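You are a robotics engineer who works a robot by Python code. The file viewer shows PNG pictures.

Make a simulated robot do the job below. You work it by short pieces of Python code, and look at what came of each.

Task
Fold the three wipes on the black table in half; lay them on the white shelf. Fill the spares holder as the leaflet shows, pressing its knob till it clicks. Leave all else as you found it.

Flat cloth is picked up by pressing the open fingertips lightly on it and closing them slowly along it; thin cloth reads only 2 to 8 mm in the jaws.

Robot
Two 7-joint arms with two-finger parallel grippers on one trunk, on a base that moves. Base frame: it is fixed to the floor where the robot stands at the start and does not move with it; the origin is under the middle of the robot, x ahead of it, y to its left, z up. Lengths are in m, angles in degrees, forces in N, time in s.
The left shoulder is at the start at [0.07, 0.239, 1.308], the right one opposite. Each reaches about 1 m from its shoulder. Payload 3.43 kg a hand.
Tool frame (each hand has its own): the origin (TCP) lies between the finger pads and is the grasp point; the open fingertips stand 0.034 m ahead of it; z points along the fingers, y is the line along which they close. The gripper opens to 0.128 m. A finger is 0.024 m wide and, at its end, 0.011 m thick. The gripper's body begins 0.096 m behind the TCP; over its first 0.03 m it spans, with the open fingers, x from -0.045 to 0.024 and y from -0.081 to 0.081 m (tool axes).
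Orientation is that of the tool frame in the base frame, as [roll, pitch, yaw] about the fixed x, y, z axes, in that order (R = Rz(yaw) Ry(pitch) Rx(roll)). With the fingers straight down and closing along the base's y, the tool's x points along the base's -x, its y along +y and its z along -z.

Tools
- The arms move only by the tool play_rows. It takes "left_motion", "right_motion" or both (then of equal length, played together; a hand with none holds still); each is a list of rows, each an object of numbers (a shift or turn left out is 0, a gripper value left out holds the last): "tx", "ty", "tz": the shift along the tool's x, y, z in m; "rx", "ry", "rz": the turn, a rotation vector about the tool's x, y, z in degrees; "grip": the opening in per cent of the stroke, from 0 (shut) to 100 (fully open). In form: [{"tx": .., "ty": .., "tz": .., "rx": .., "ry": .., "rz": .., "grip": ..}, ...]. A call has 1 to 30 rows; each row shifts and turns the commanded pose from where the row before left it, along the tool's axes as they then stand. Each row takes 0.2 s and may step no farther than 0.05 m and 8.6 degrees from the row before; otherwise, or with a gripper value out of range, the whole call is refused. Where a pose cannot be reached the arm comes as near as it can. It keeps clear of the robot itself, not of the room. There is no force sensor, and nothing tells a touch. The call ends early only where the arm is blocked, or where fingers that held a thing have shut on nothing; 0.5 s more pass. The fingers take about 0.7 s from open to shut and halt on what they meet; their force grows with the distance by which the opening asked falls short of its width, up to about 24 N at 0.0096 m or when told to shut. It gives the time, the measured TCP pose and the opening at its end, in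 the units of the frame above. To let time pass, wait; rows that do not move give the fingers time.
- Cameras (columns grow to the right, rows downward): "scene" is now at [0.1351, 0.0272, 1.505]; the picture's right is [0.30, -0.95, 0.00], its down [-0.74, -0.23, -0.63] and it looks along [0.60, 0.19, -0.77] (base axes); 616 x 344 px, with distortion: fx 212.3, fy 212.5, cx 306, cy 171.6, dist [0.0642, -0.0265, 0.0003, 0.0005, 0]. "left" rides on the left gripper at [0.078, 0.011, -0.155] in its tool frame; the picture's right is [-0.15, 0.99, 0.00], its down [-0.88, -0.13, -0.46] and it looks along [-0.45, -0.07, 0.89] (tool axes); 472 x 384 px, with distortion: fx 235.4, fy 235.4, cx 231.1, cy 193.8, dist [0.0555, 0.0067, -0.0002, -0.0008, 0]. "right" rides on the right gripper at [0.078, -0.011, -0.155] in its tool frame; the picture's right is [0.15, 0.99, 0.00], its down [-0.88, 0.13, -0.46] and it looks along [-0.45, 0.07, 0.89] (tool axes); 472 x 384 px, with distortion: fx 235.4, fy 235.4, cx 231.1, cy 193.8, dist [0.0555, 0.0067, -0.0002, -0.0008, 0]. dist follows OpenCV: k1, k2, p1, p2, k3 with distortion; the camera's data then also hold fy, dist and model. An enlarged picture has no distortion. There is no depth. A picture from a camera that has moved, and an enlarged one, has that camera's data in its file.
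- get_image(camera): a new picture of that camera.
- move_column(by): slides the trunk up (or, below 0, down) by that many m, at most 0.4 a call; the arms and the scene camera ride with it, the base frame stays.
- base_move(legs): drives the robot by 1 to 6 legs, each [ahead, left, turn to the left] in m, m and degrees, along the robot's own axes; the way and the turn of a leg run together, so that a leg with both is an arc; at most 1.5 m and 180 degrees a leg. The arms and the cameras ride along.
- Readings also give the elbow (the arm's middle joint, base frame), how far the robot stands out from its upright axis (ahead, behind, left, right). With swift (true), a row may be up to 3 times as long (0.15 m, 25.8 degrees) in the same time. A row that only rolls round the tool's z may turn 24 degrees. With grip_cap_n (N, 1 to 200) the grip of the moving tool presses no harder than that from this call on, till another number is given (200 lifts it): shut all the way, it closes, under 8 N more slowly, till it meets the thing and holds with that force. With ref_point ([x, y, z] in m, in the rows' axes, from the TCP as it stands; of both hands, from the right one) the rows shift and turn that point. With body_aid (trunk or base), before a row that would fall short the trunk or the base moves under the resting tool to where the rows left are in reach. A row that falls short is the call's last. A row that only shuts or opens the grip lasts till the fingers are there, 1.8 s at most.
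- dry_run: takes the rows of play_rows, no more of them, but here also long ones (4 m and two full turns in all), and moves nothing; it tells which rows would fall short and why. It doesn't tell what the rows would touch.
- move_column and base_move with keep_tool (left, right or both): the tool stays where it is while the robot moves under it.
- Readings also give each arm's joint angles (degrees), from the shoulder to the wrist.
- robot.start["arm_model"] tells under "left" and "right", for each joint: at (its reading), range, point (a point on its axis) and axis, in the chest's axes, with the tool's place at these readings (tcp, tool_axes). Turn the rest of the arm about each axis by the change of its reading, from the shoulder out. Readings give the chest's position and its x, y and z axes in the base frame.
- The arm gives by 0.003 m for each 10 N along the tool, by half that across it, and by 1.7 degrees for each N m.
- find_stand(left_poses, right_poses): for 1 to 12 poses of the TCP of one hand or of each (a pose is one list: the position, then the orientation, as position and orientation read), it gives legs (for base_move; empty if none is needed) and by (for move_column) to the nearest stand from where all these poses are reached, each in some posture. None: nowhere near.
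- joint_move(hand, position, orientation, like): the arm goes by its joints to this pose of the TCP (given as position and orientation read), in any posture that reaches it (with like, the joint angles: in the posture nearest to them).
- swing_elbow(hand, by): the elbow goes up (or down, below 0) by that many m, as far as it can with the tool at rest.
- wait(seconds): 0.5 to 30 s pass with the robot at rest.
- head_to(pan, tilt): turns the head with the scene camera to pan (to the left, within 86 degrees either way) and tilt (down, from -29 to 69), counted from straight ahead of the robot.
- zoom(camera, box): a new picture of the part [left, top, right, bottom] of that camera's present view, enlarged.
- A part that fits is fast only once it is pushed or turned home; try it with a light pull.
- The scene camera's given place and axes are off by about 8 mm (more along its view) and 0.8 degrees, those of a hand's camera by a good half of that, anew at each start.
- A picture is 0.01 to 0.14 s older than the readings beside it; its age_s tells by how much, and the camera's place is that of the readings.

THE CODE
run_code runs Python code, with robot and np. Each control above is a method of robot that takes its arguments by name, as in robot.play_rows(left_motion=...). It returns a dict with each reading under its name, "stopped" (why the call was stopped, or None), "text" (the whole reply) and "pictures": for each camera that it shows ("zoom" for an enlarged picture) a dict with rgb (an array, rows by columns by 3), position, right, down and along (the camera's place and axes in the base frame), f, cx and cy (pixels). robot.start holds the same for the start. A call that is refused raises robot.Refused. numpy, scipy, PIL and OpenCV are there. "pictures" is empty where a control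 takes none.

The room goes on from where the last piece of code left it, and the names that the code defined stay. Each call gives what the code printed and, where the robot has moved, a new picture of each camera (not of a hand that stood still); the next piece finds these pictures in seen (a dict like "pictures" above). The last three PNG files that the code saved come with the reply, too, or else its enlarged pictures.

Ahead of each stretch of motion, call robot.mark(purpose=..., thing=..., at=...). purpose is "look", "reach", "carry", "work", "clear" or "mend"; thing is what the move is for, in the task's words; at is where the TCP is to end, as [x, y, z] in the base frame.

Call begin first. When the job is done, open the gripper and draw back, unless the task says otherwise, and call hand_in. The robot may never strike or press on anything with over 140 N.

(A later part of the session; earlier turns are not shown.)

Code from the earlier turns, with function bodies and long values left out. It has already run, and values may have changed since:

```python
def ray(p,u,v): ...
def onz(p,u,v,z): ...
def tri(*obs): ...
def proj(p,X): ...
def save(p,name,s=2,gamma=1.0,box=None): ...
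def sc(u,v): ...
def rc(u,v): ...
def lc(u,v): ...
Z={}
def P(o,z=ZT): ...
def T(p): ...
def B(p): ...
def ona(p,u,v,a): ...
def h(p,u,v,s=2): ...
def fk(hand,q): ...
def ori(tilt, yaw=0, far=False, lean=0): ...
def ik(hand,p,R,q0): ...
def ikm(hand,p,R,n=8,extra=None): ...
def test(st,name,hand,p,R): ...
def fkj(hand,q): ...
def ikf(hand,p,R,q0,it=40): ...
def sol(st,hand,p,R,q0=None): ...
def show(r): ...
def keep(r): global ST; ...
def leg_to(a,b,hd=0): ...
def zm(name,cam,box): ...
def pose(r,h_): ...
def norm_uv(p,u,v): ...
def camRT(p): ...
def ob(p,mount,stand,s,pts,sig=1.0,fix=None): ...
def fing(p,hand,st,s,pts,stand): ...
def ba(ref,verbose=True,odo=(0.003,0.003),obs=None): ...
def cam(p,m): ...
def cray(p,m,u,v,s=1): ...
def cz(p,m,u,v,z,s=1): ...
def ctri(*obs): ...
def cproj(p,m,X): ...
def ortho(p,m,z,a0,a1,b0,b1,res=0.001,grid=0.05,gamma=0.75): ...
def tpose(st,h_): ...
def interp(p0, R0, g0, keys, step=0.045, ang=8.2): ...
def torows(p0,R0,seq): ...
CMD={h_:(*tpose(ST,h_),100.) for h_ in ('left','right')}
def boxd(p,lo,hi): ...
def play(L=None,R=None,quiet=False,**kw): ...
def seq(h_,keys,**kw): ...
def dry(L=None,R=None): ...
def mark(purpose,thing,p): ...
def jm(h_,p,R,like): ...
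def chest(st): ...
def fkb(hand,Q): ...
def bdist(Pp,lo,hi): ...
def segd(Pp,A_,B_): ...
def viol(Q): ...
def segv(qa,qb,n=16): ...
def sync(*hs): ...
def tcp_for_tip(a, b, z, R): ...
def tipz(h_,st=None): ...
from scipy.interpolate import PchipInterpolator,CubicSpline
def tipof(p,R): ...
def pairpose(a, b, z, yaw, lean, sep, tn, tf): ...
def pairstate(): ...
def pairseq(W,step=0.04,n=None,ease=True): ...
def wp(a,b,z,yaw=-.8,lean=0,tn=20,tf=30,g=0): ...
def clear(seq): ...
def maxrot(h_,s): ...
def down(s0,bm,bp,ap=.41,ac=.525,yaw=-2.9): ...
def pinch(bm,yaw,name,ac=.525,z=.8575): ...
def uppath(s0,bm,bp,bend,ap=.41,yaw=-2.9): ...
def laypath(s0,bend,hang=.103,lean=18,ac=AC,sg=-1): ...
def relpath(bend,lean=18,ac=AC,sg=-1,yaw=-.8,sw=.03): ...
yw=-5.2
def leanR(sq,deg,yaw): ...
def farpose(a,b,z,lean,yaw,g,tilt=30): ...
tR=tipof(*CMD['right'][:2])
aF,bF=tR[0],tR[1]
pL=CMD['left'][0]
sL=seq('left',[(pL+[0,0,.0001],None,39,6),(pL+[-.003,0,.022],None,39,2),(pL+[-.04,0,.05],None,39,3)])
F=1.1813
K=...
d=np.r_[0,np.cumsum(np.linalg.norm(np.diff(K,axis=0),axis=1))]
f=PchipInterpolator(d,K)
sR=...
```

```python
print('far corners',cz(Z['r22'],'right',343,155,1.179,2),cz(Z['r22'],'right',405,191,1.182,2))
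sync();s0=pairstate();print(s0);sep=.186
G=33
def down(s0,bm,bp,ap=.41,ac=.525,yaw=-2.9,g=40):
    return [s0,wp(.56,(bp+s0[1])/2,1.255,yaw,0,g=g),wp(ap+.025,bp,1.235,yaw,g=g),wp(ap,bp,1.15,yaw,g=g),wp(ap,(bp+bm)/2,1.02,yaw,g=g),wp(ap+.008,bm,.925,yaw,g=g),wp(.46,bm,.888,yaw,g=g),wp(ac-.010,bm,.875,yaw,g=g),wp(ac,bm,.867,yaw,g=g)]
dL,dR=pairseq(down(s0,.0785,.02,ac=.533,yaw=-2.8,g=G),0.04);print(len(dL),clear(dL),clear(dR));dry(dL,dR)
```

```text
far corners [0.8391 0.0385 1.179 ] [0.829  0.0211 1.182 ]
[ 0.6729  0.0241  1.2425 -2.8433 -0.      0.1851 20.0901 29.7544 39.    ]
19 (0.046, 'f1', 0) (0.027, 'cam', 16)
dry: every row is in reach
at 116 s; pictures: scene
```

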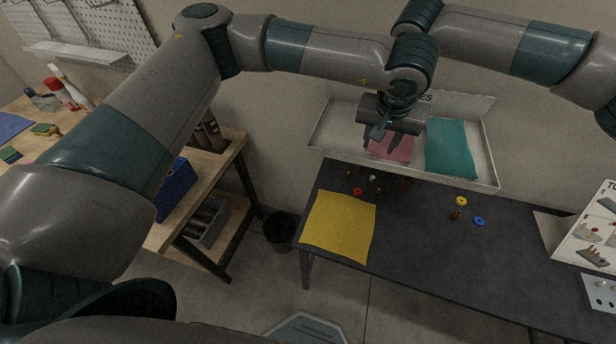

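```python
mark('reach','yellow wipe',dR[-1][0]-[0,0,.006])
r=play(dL,dR);print(tipz('left'),tipz('right'))
Z['r23']=robot.get_image(camera='right')['pictures']['right']
sync()
def pinch(bm,yaw,name,ac=.525,z=.858,g=40):
    (pl,Rl),(pr,Rr)=pairpose(ac,bm,z,yaw,0,sep,20,30)
    mark('reach',name,pr)
    play(seq('left',[(pl+[0,0,.006],Rl,g,1),(pl,Rl,g,1)]),seq('right',[(pr+[0,0,.006],Rr,g,1),(pr,Rr,g,1)]));print(tipz('left'),tipz('right'))
    mark('work',name,pr);u=np.array([0,0,.0005])
    play(seq('left',[(pl+u,None,0,10),(None,None,0,1)]),seq('right',[(pr+u,None,0,10),(None,None,0,1)]));print(tipz('left'),tipz('right'))
if r['stopped'] is None: pinch(.0785,-2.8,'yellow wipe',ac=.533,g=G)
save(zm('l24','left',[80,70,390,270]),'a.png',2,0.7)
save(zm('r24','right',[80,100,380,270]),'b.png',2,0.7)
```

```text
left at [0.429  0.0839 0.903 ] err mm [ 0.5  0.3 -0.1] deg [-0.1  -0.1   0.17] w 0.0421 q [74.8, 7.7, -131.6, 113.3, -144.8, 70.3, -53.6] elb [0.46 0.34 1.32]
right at [0.6099 0.0766 0.9018] err mm [ 1.   1.8 -0.6] deg [-0.18 -0.09 -0.2 ] w 0.0424 q [67.3, 9.4, -113.7, 87.4, -146.7, 68.4, 105.7] elb [ 0.45 -0.21  1.27]
t 120.3 stopped None chest z 1.4474
[np.float64(0.867), np.float64(0.8669)] [np.float64(0.8663), np.float64(0.8664)]
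left at [0.4289 0.0832 0.8969] err mm [ 0.4 -0.4  2.8] deg [-0.02 -0.5   0.1 ] w 0.0421 q [73.0, 8.3, -130.6, 112.2, -145.9, 71.0, -55.0] elb [0.46 0.35 1.3 ]
right at [0.6094 0.0745 0.8966] err mm [ 0.5 -0.3  3.2] deg [ 0.24 -0.31 -0.15] w 0.0424 q [66.6, 9.7, -113.8, 86.7, -147.5, 67.4, 105.8] elb [ 0.45 -0.21  1.27]
t 121.1 stopped None chest z 1.4484
[np.float64(0.8609), np.float64(0.8609)] [np.float64(0.8613), np.float64(0.8611)]
left at [0.4302 0.0832 0.8969] err mm [ 1.7 -0.4  2.3] deg [ 0.17 -0.31 -0.03] w 0.0021 q [73.2, 8.3, -130.5, 112.2, -145.4, 71.0, -55.3] elb [0.46 0.34 1.3 ]
right at [0.6095 0.0737 0.8968] err mm [ 0.6 -1.1  2.9] deg [ 0.17 -0.01  0.2 ] w 0.0052 q [66.7, 9.9, -113.7, 87.1, -147.2, 67.4, 105.3] elb [ 0.45 -0.22  1.27]
t 125.1 stopped stopped in row 9 (left hand): the held thing left the tool; the commanded pose is now the measured one chest z 1.4477
time: 125.1
left_position: [0.261, 0.352, 0.8969]
left_orientation: [179.8, 20.3, -140.4]
left_width: 0.0021
left_joint angles: [73.2, 8.3, -130.5, 112.2, -145.4, 71.0, -55.3]
left_elbow: [0.106, 0.565, 1.304]
right_position: [0.3996, 0.4661, 0.8968]
right_orientation: [-179.8, -30.0, 39.8]
right_width: 0.0052
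right_joint angles: [66.7, 9.9, -113.7, 87.1, -147.2, 67.4, 105.3]
right_elbow: [0.477, 0.145, 1.267]
left joints allow a turn about the tool's z of: [130.0, -150.0]
right joints allow a turn about the tool's z of: [90.0, -300.0]
trunk travel left (down, up): [-0.928, 0.012]
robot x, y, heading: [-0.0528, 0.0372, 42.9]
stands out: [0.65, 0.3, 0.36, 0.36]
chest position: [-0.0464, 0.0441, 1.4477]
chest axes: [[0.7302, 0.6832, -0.0042], [-0.6832, 0.7302, 0.0], [0.0031, 0.0028, 1.0]]
head pan, tilt: [17.3, 50.6]
stopped in row 9 (left hand): the held thing left the tool; the commanded pose is now the measured one
[np.float64(0.8608), np.float64(0.8609)] [np.float64(0.8614), np.float64(0.8613)]
at 125 s; pictures: scene, right, left, a.png, b.png
```

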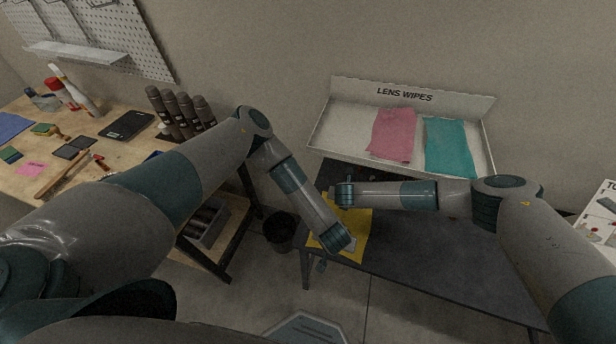

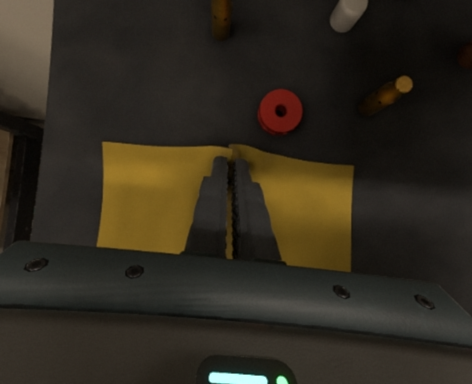

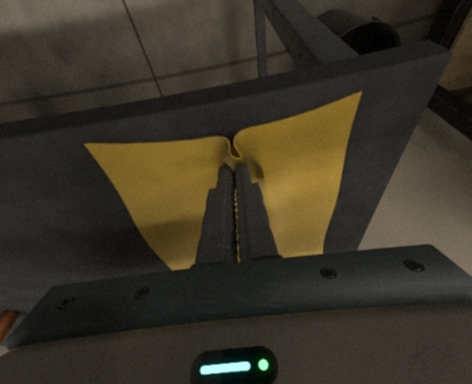

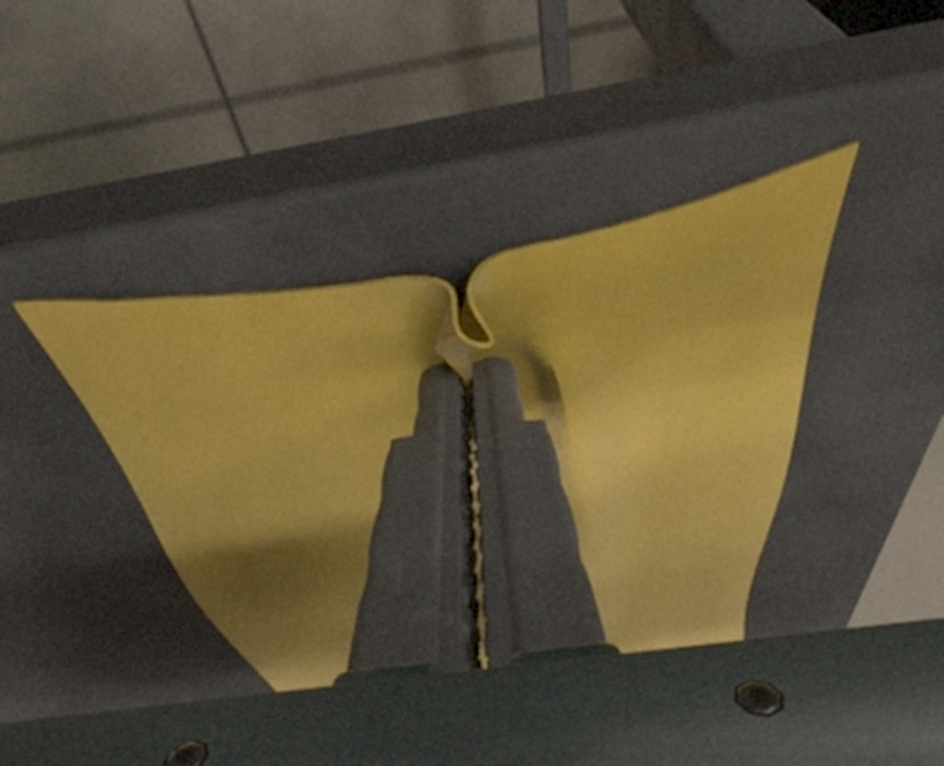

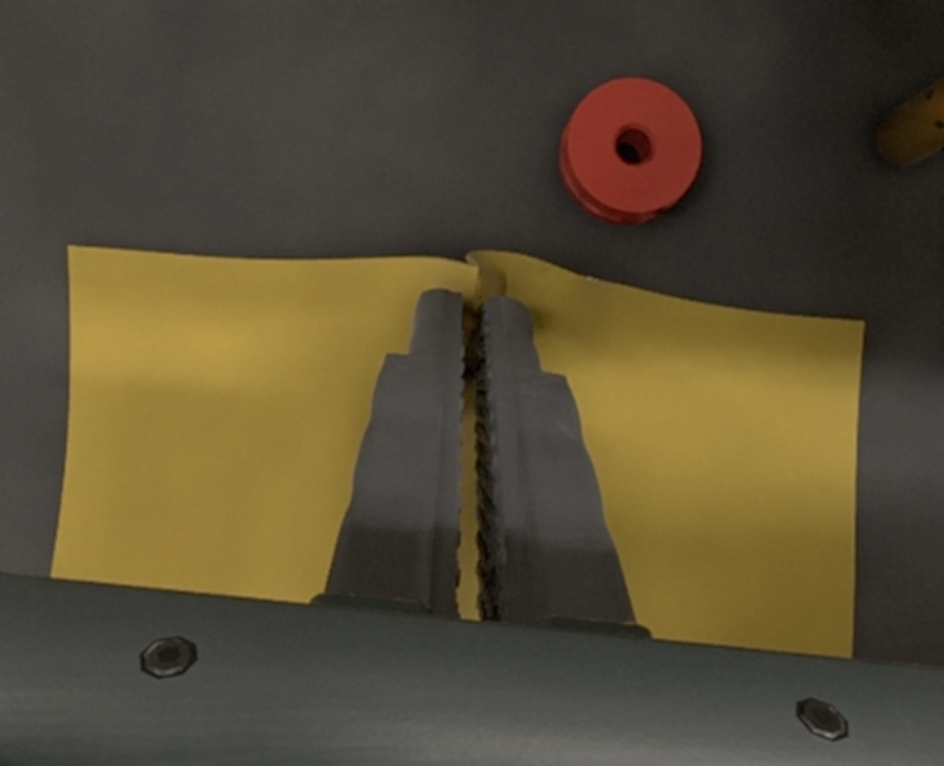

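```python
print('near',cz(Z['l24'],'left',13,302,.858,2),cz(Z['l24'],'left',859,142,.858,2),'far',cz(Z['r24'],'right',68,246,.858,2),cz(Z['r24'],'right',864,322,.858,2))
save(zm('l25','left',[200,125,280,215]),'a.png',2,0.55)
save(zm('r25','right',[195,130,275,215]),'b.png',2,0.55)
save(zm('s25','scene',[295,185,385,275]),'c.png',2,0.6)
```

```text
near [ 0.3892 -0.0225  0.858 ] [0.3906 0.1797 0.858 ] far [0.6427 0.18   0.858 ] [ 0.6407 -0.0397  0.858 ]
at 125 s; pictures: a.png, b.png, c.png
```

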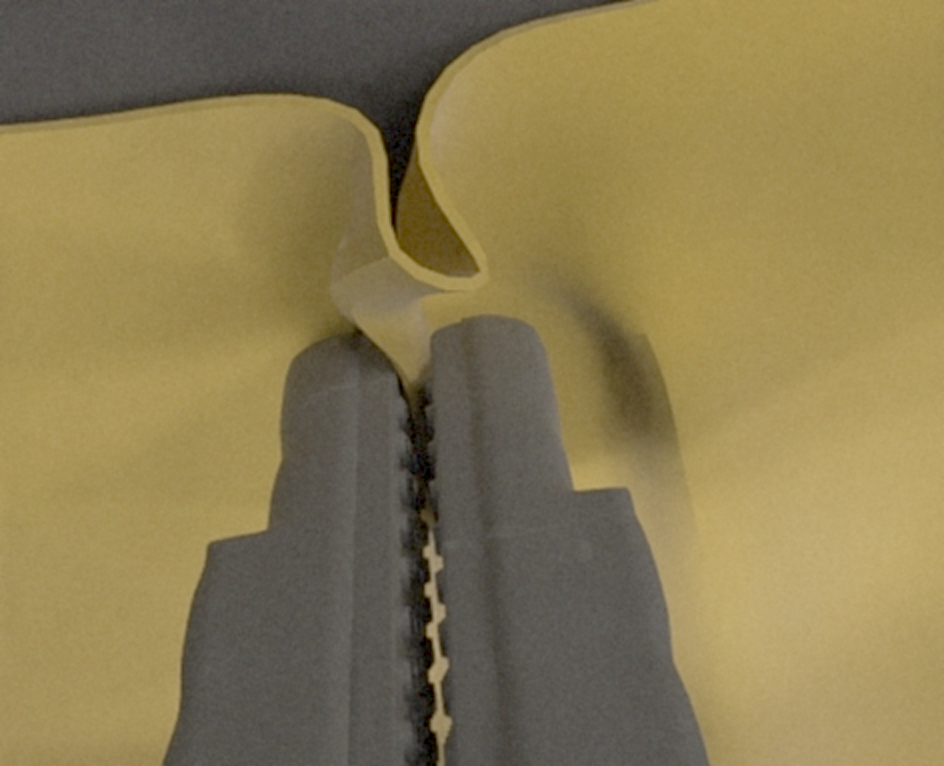

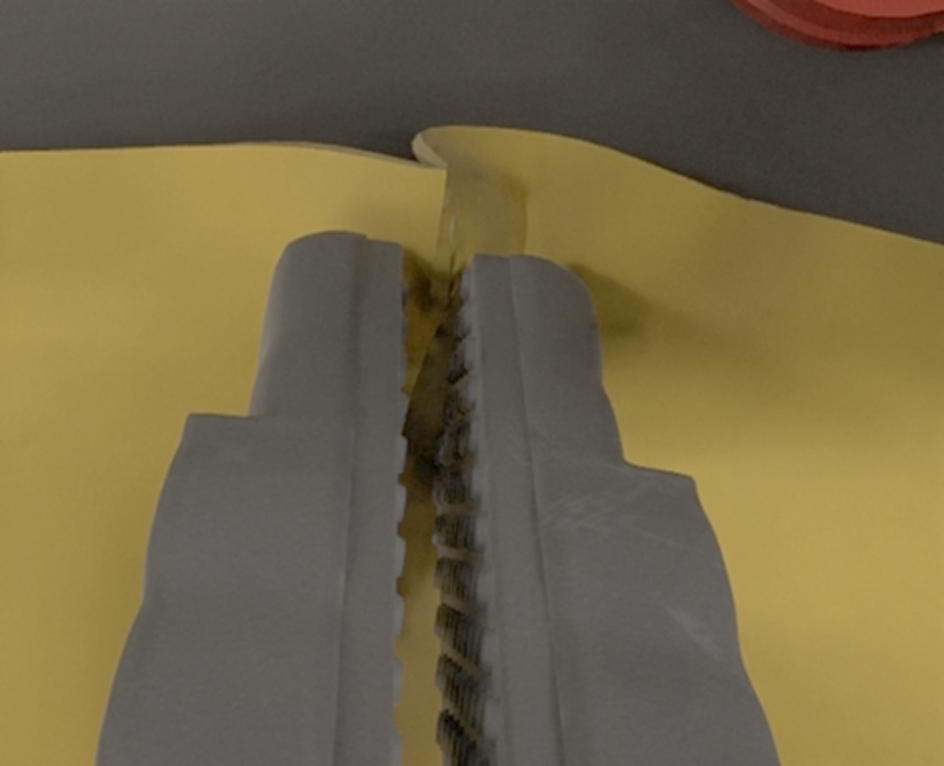

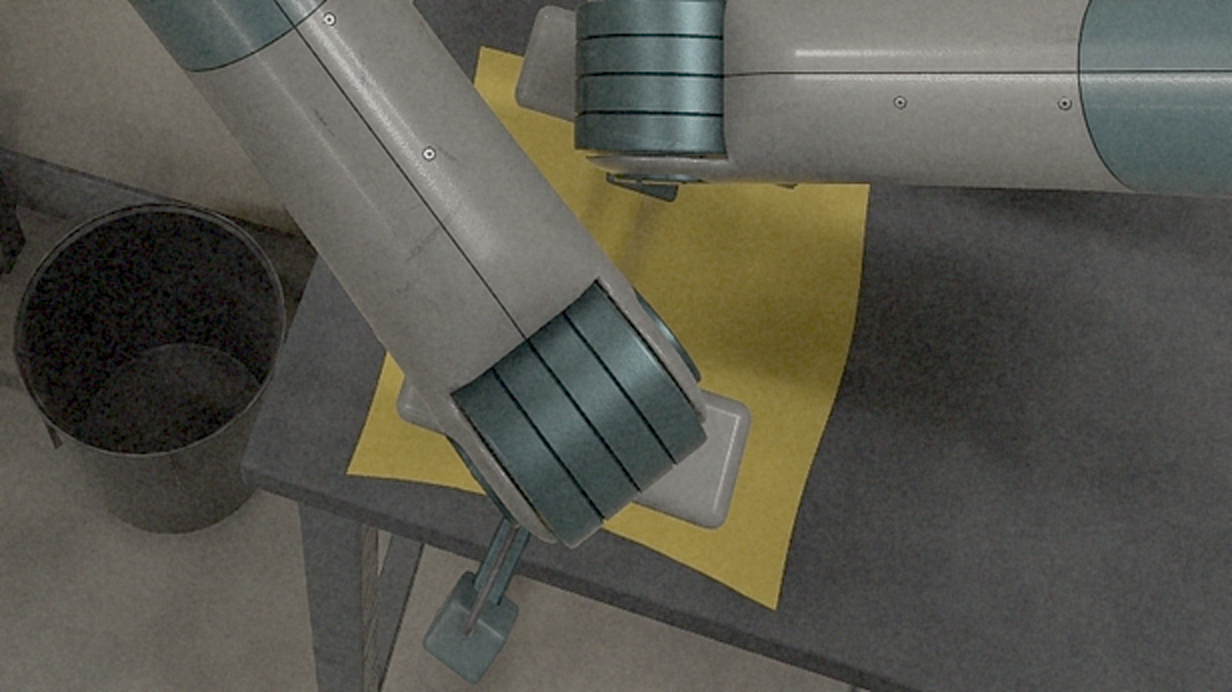

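```python
CMD['left']=(*tpose(ST,'left'),3.3);CMD['right']=(*tpose(ST,'right'),3.3)
ac=.533;bm=.0785;yw=-2.8
uL=[];uR=[]
for v in [wp(ac+.0005,bm,.8605,yw),wp(ac+.0005,bm,.861,yw),wp(ac-.003,bm,.872,yw),wp(ac-.012,bm,.887,yw)]:
    l_,r_=pairpose(*v[:8]);uL.append((*l_,0));uR.append((*r_,0))
print(clear(uR))
mark('work','yellow wipe',uR[-1][0])
r=play(uL,uR)
save(zm('l26','left',[130,70,350,240]),'a.png',2,0.6)
save(zm('r26','right',[130,100,350,270]),'b.png',2,0.6)
```

```text
(0.023, 'cam', 3)
left at [0.4164 0.0839 0.9227] err mm [-0.1  0.3 -0.4] deg [-0.  -0.   0.1] w 0.0021 q [74.8, 8.7, -129.4, 117.1, -144.2, 74.1, -53.8] elb [0.46 0.35 1.32]
right at [0.5969 0.0748 0.9218] err mm [-0.   0.  -0.6] deg [0.27 0.19 0.15] w 0.0021 q [68.2, 11.1, -112.6, 92.4, -146.5, 71.2, 106.3] elb [ 0.45 -0.22  1.28]
t 126.8 stopped None chest z 1.448
at 127 s; pictures: scene, right, left, a.png, b.png
```

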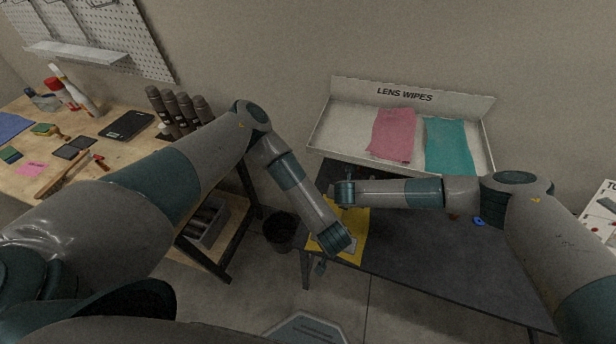

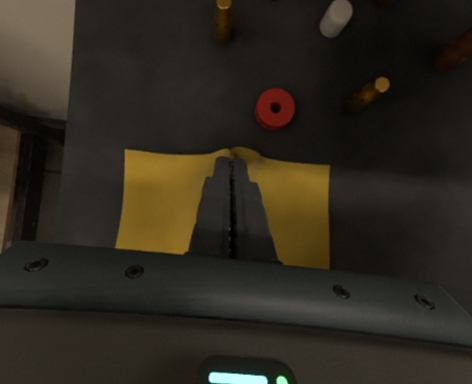

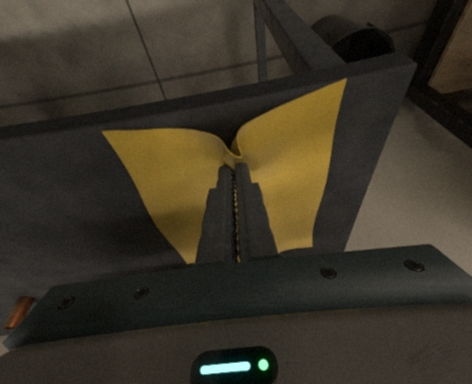

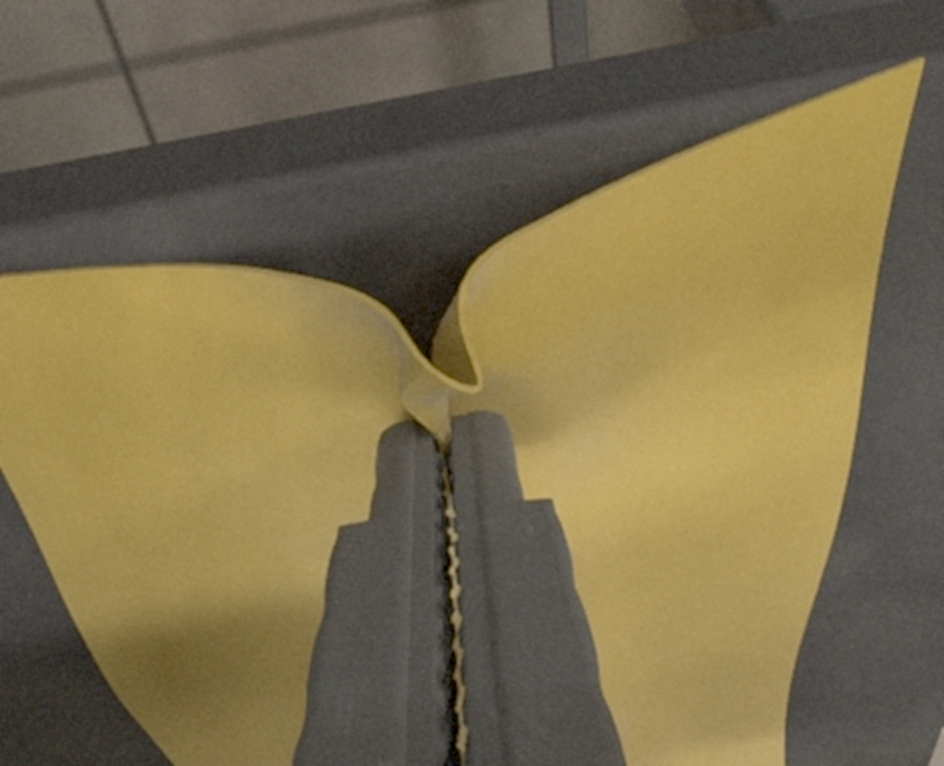

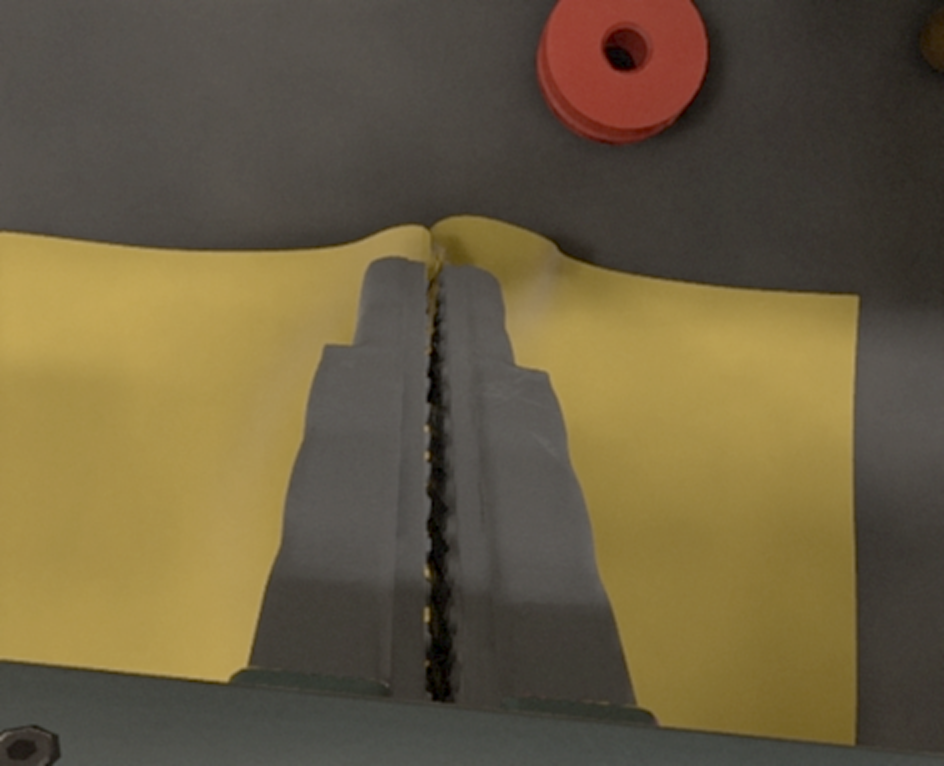

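```python
save(zm('r27','right',[200,135,275,185]),'a.png',2,0.55)
print('far',cz(seen['right'],'right',125,150,.858),cz(seen['right'],'right',330,165,.858),'near',cz(seen['left'],'left',102,131,.858),cz(seen['left'],'left',347,78,.858))
```

```text
far [0.6295 0.1717 0.858 ] [ 0.632  -0.0293  0.858 ] near [ 0.3812 -0.0205  0.858 ] [0.378  0.1801 0.858 ]
at 127 s; pictures: a.png
```

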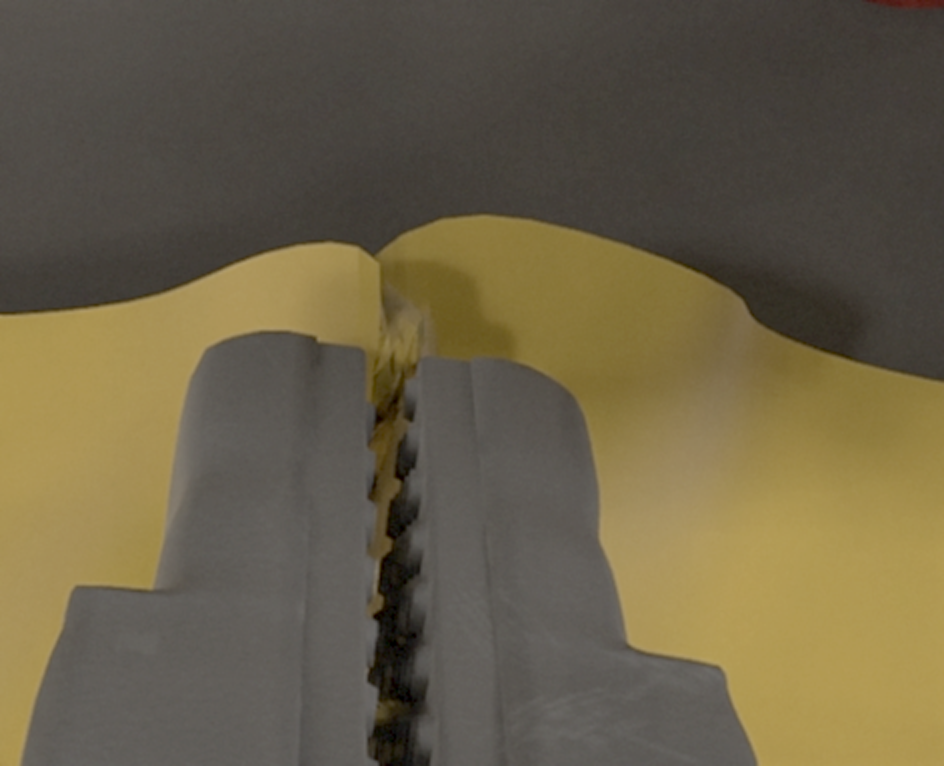

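```python
tR=tipof(*CMD['right'][:2]);aF,bF=tR[0],tR[1];print(tR)
pL=CMD['left'][0]
sR=seq('right',[(*farpose(aF,bF-.002,.8665,0,yw,0),2),(*farpose(aF,bF-.002,.859,0,yw,0),1),(*farpose(aF,bF-.002,.8592,0,yw,40),6),(*farpose(aF+.004,bF-.002,.868,0,yw,40),1),(*farpose(aF+.017,bF-.002,.868,0,yw,40),1)])
sL=seq('left',[(pL-[0,0,.02],None,0,3)])
mark('mend','yellow wipe',sR[-1][0])
r=play(sL,sR)
save(zm('r28','right',[60,100,400,300]),'a.png',3,0.6)
```

```text
[0.6139 0.074  0.893 ]
left at [0.4161 0.0834 0.9032] err mm [-0.4 -0.2  0.1] deg [-0. -0. -0.] w 0.0021 q [72.9, 8.4, -130.2, 114.6, -145.8, 72.9, -54.1] elb [0.46 0.35 1.3 ]
right at [0.6139 0.0733 0.9026] err mm [ 0.   0.5 -0.8] deg [-0.1  -0.3   0.15] w 0.0515 q [67.0, 10.0, -113.1, 87.2, -147.1, 68.0, 104.7] elb [ 0.45 -0.22  1.27]
t 129.8 stopped None chest z 1.4478
at 130 s; pictures: scene, right, left, a.png
```

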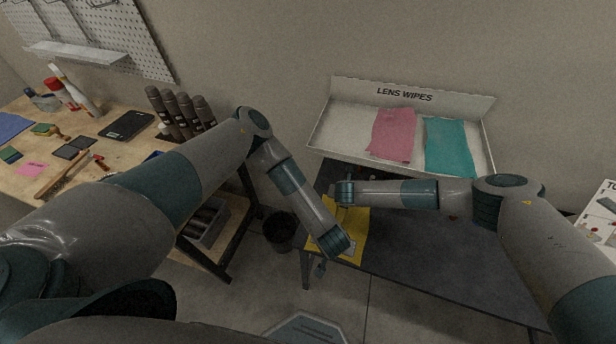

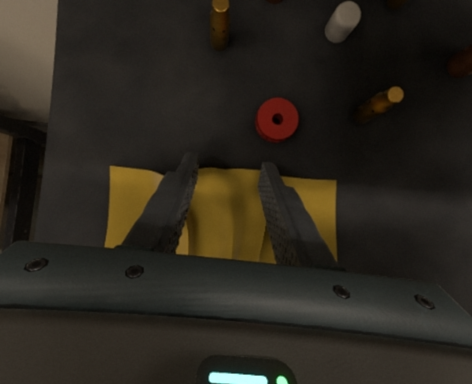

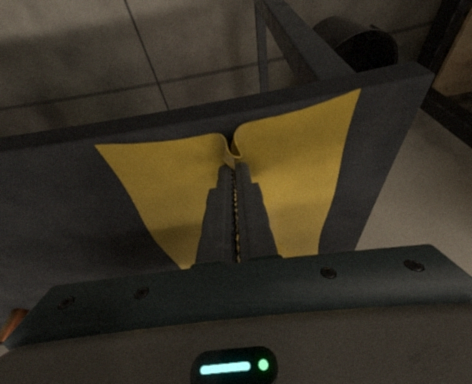

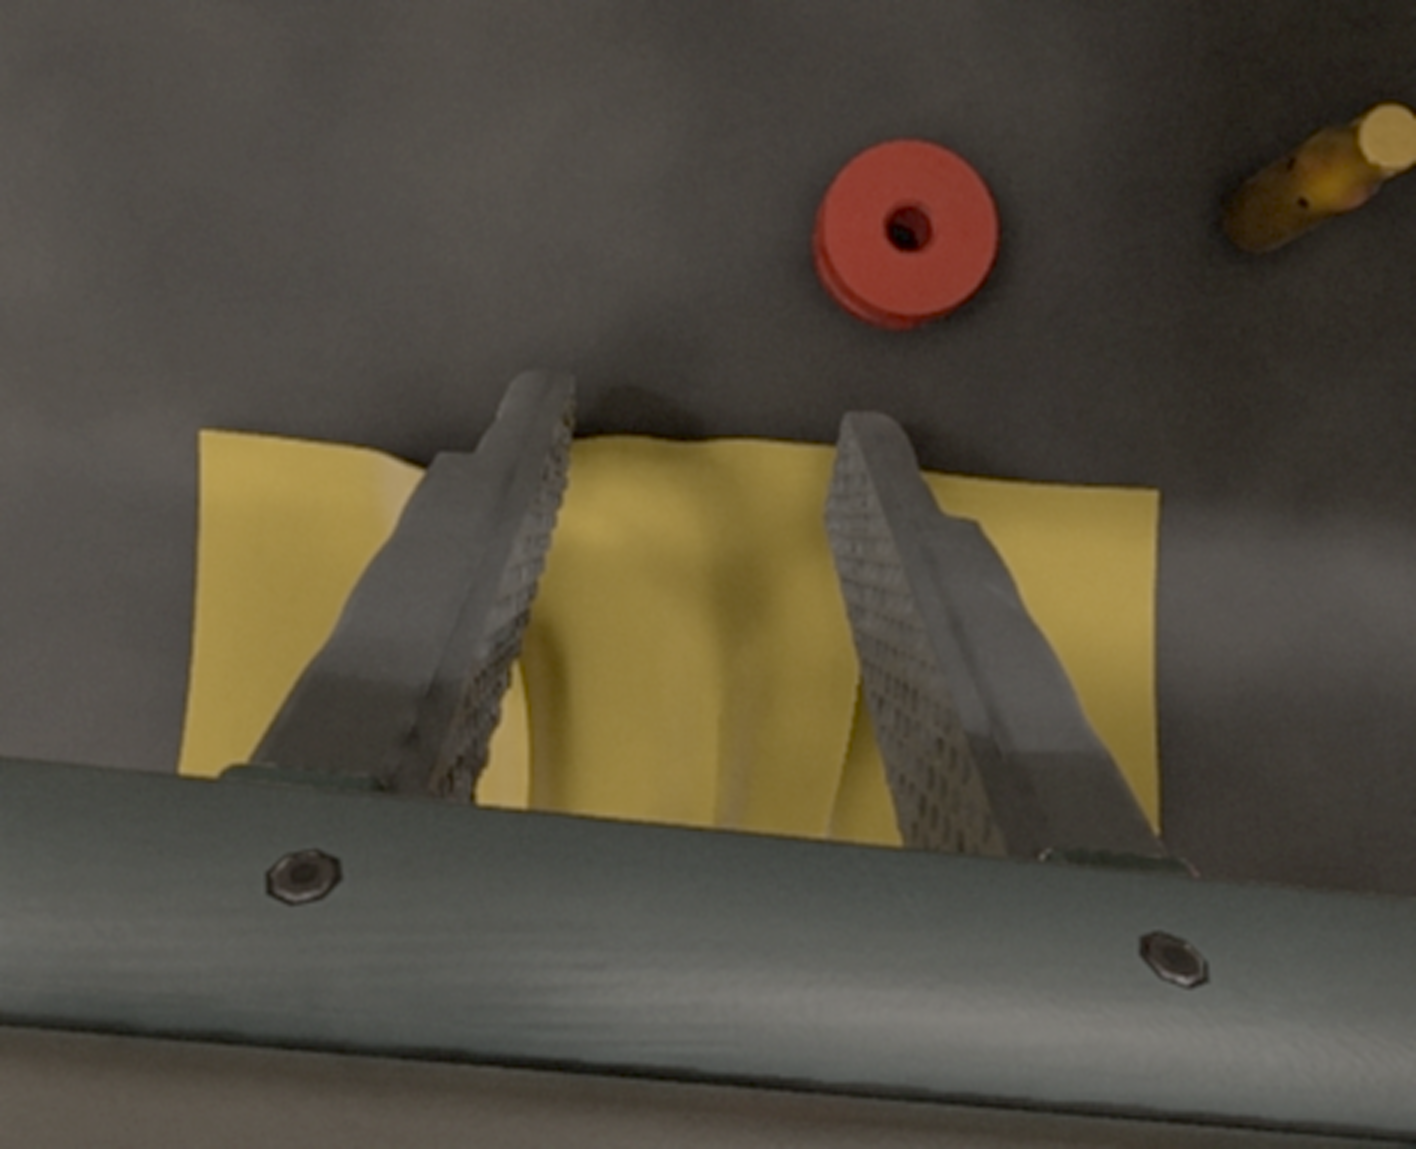

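```python
print([cz(Z['r28'],'right',u,v,.859,3) for u,v in ((200,430),(1159,490),(700,442),(730,600),(540,700),(850,740))])
aF2=aF+.014;bF2=bF-.002
sR=seq('right',[(*farpose(aF2,bF2,.865,0,yw,37),1),(*farpose(aF2,bF2,.8585,0,yw,37),1),(*farpose(aF2,bF2,.8585,0,yw,37.0),1),(*farpose(aF2,bF2,.859,0,yw,0),10),(None,None,0,1)])
r=play(None,sR);print(tipz('right'))
save(zm('r29','right',[150,110,320,240]),'a.png',2,0.6)
```

```text
[array([0.6286, 0.1734, 0.859 ]), array([ 0.6322, -0.0284,  0.859 ]), array([0.6344, 0.0721, 0.859 ]), array([0.6018, 0.0635, 0.859 ]), array([0.5786, 0.1011, 0.859 ]), array([0.5743, 0.0362, 0.859 ])]
right at [0.6115 0.0728 0.8966] err mm [0.5 0.1 2.2] deg [-0.29 -0.69 -0.25] w 0.0023 q [66.1, 9.8, -113.1, 86.5, -148.1, 68.3, 105.0] elb [ 0.45 -0.21  1.26]
t 134.5 stopped None chest z 1.4479
[np.float64(0.8612), np.float64(0.8612)]
at 135 s; pictures: scene, right, a.png
```

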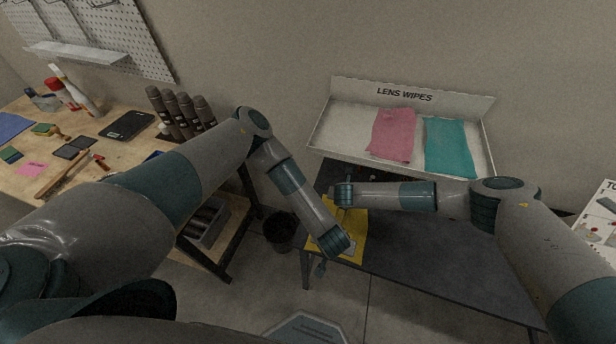

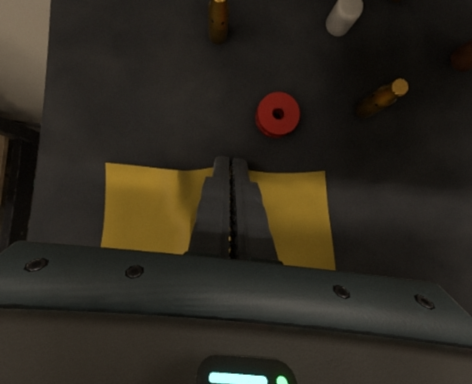

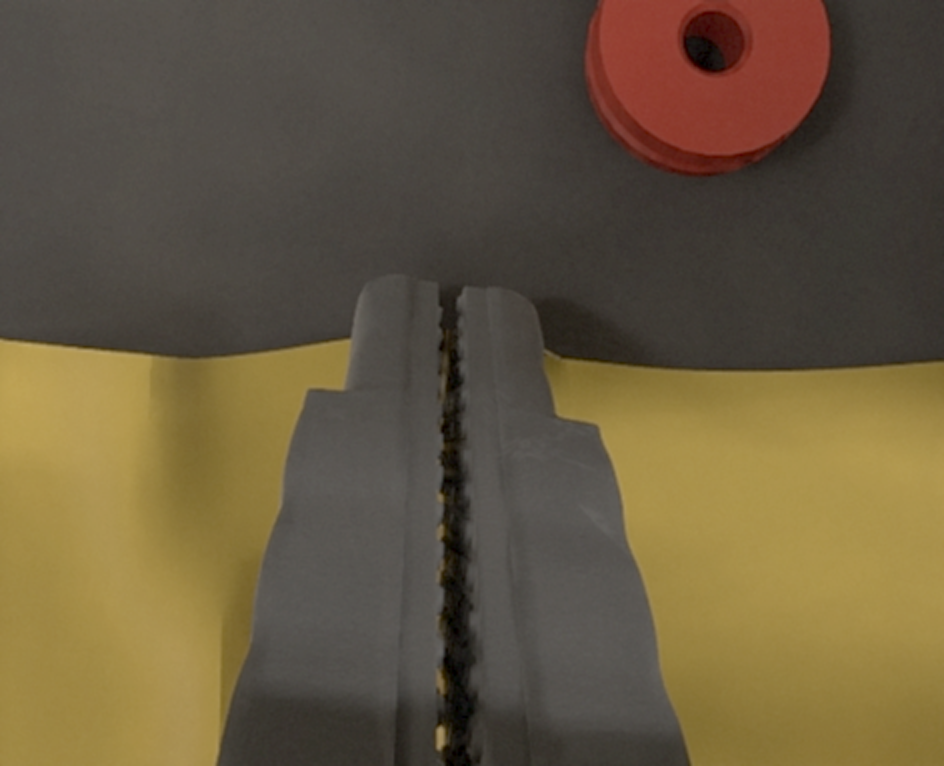

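```python
s0=pairstate();print(s0);sep=s0[5];yw=s0[3];bm=s0[1]
Wu=[s0,wp(.518,bm,.873,yw),wp(.465,bm,.889,yw),wp(.418,bm-.008,.93,yw),wp(.408,bm-.03,1.04,yw)]
uL,uR=pairseq(Wu,0.026);print(len(uL),clear(uR))
Wv=[Wu[-1],wp(.408,.02,1.20,yw),wp(.42,.02,1.305,yw),wp(.48,.035,1.345,yw),wp(.60,.11,1.348,-1.5),wp(.72,.205,1.335)]
vL,vR=pairseq(Wv,0.038);print(len(vL),clear(vR));dry(uL[1::2]+[uL[-1]]+vL,uR[1::2]+[uR[-1]]+vR)
mark('work','yellow wipe',uR[-1][0])
r=play(uL,uR)
save(zm('l30','left',[175,55,295,185]),'a.png',2,0.7)
save(zm('r30','right',[190,120,280,200]),'b.png',2,0.7)
```

```text
[ 0.528   0.0775  0.863  -3.1762 -0.      0.2001 19.9751 29.9605  0.    ]
11 (0.024, 'cam', 3)
18 (0.038, 'f2', 3)
dry: every row is in reach
left at [0.2955 0.0538 1.0754] err mm [-1.   0.1 -0.7] deg [ 0.09 -0.01 -0.09] w 0.0021 q [77.5, -1.4, -115.0, 141.5, -129.3, 101.3, -37.7] elb [0.47 0.27 1.34]
right at [0.491  0.0427 1.0742] err mm [ 0.  -0.2 -1.2] deg [-0.01 -0.2  -0.22] w 0.0023 q [77.6, 16.8, -107.4, 125.8, -139.3, 94.7, 117.9] elb [ 0.47 -0.26  1.35]
t 137.3 stopped None chest z 1.4472
at 138 s; pictures: scene, right, left, a.png, b.png
```

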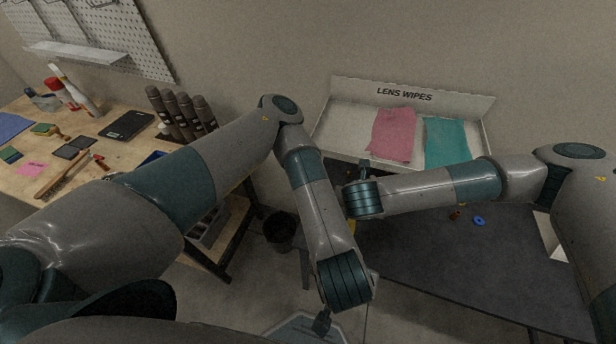

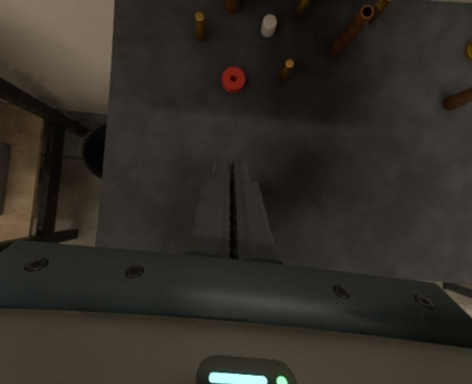

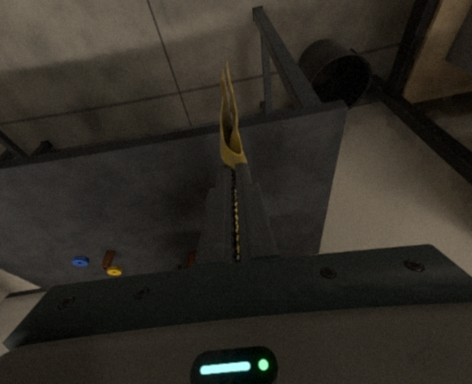

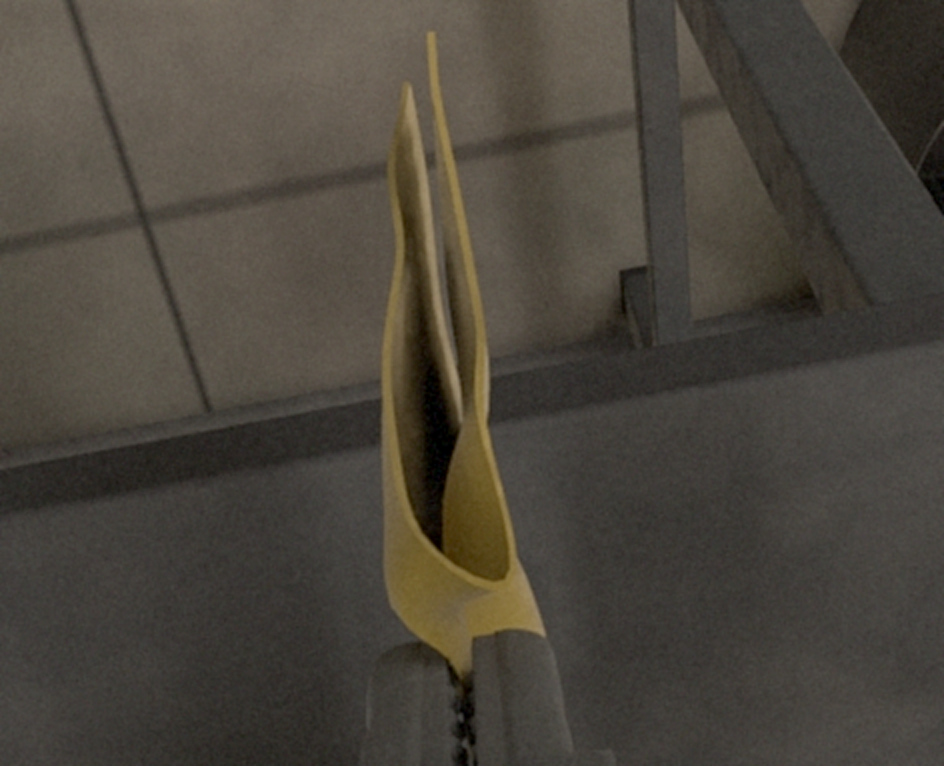

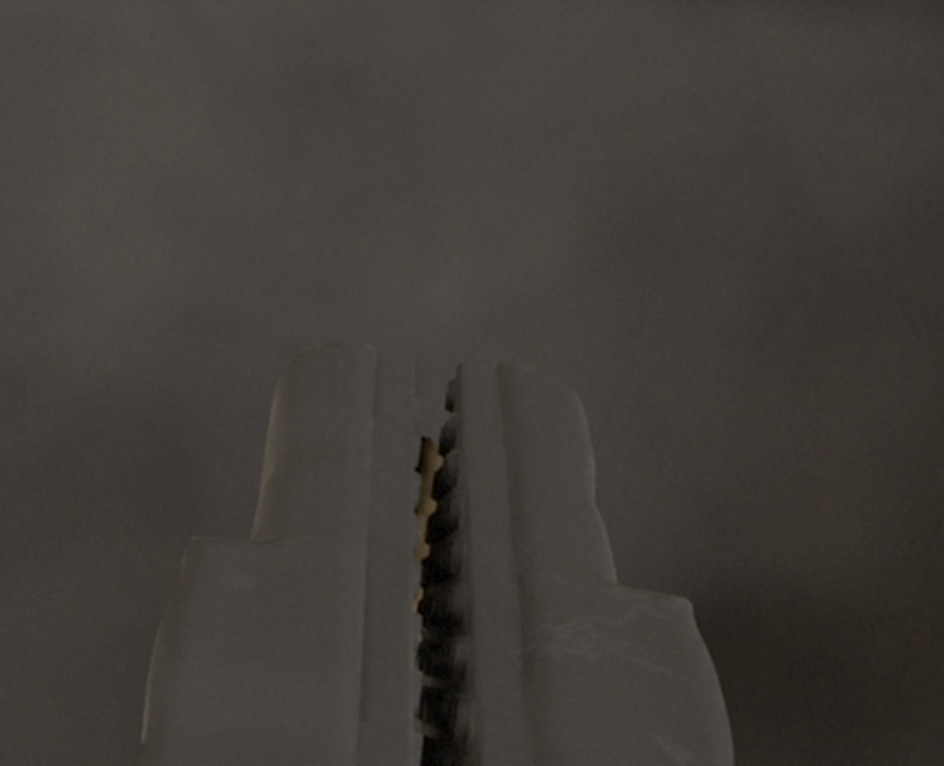

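```python
Wv=[pairstate(),wp(.408,.02,1.20,yw),wp(.42,.02,1.305,yw),wp(.48,.035,1.345,yw),wp(.60,.11,1.348,-1.5),wp(.721,.206,1.330)]
vL,vR=pairseq(Wv,0.038)
mark('carry','yellow wipe',[.804,.078,1.224])
r=play(vL,vR)
save(zm('s31','scene',[260,40,450,185]),'a.png',2,0.8)
save(zm('l31','left',[150,40,330,200]),'b.png',2,0.8)
```

```text
left at [0.6082 0.2109 1.3647] err mm [-1.2  3.4 -1.4] deg [ 0.09 -0.1  -0.17] w 0.0021 q [102.1, 34.8, -83.5, 111.1, -95.6, 93.8, -105.8] elb [0.42 0.52 1.53]
right at [0.804  0.2079 1.3642] err mm [-0.1  3.  -1.2] deg [-0.09  0.   -0.05] w 0.0023 q [101.0, -11.5, -89.3, 43.7, -106.9, 80.2, 57.9] elb [ 0.47 -0.05  1.53]
t 142.5 stopped None chest z 1.4484
at 143 s; pictures: scene, right, left, a.png, b.png
```

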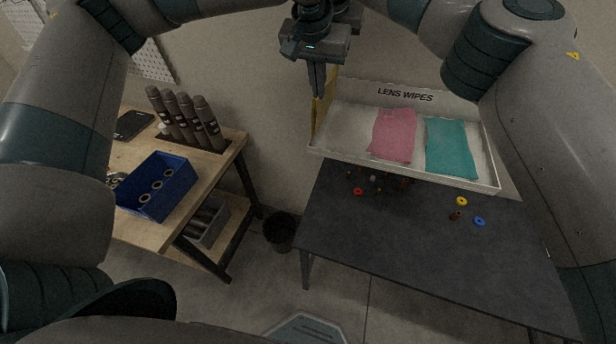

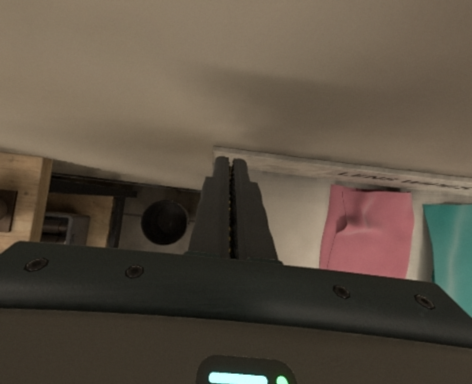

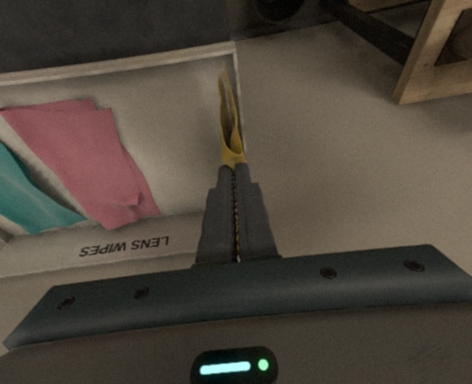

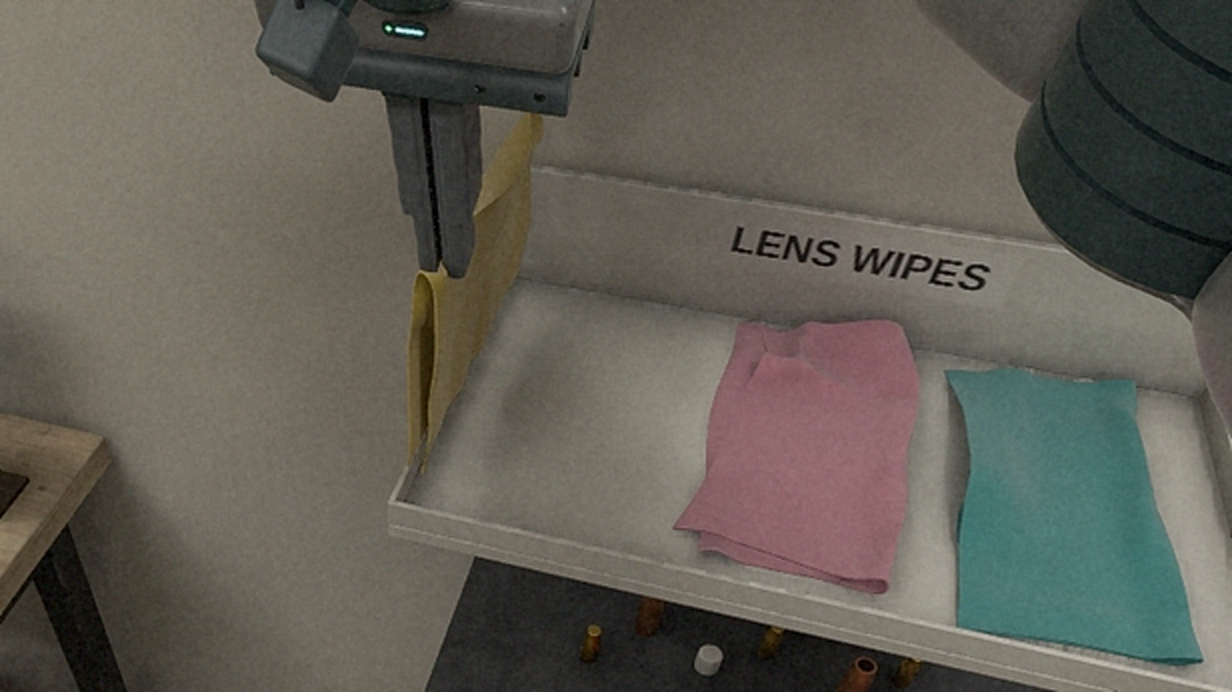

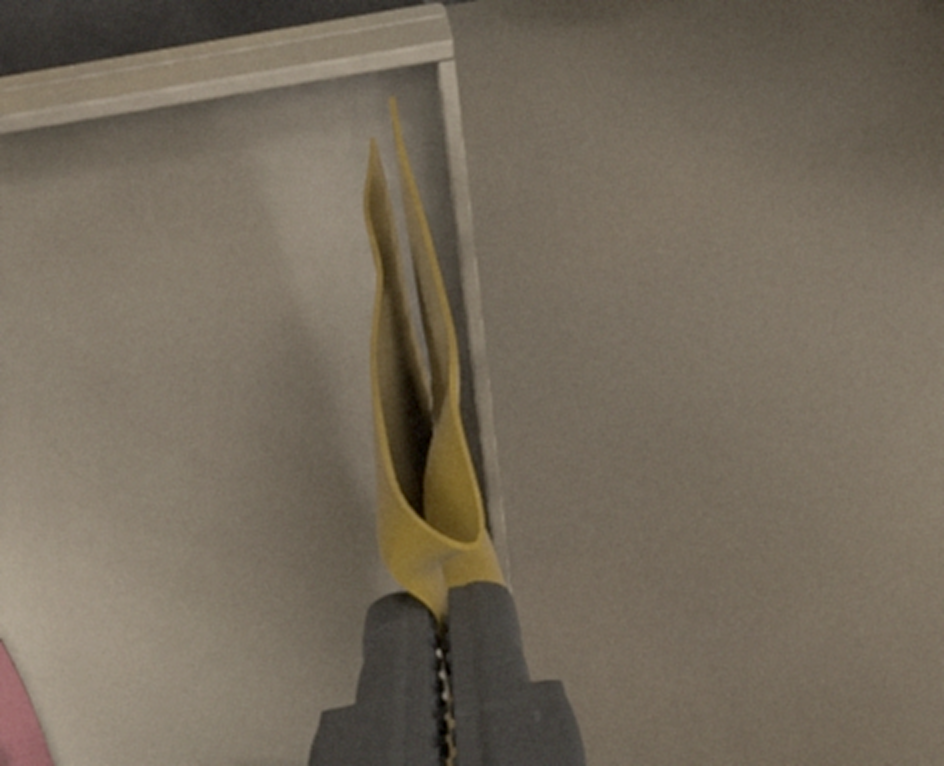

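```python
c1=ctri((Z['s31'],'scene',411,468,2),(Z['l31'],'left',393,97,2));c2=ctri((Z['s31'],'scene',424,473,2),(Z['l31'],'left',373,138,2));print(c1,c2)
sync();s0=pairstate();print(s0)
ac=.725;bend=.089
W=[s0,wp(ac,.204,1.304),wp(ac,.189,1.283,lean=3),wp(ac,.163,1.262,lean=9),wp(ac,bend,1.190,lean=18)]
lL,lR=pairseq(W,0.018);dry(lL,lR)
mark('carry','yellow wipe',lR[-1][0])
r=play(lL,lR);print(tipz('left'),tipz('right'))
save(zm('s32','scene',[295,80,435,180]),'a.png',2,0.8)
save(zm('r32','right',[110,105,290,225]),'b.png',2,0.7)
save(zm('l32','left',[200,70,380,200]),'c.png',2,0.7)
```

```text
(array([0.5631, 0.2131, 1.2288]), array([0.0006, 0.0006])) (array([0.5742, 0.2076, 1.2166]), array([0., 0.]))
[ 0.7204  0.2092  1.3287 -0.9153 -0.      0.2011 20.0986 29.9951  0.    ]
dry: every row is in reach
left at [0.6138 0.0754 1.2254] err mm [ 0.6 -4.   1.1] deg [-0.06  0.09  0.39] w 0.0021 q [94.5, 8.7, -97.1, 98.2, -107.6, 99.7, -95.6] elb [0.48 0.34 1.48]
right at [0.8078 0.0731 1.2244] err mm [-0.1 -3.8  0.7] deg [-0.12  0.12 -0.26] w 0.0023 q [86.5, 16.4, -88.0, 75.3, -114.0, 61.5, 70.4] elb [ 0.48 -0.26  1.42]
t 146.4 stopped None chest z 1.4484
[np.float64(1.1908), np.float64(1.1914)] [np.float64(1.191), np.float64(1.1903)]
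at 146 s; pictures: scene, right, left, a.png, b.png, c.png
```

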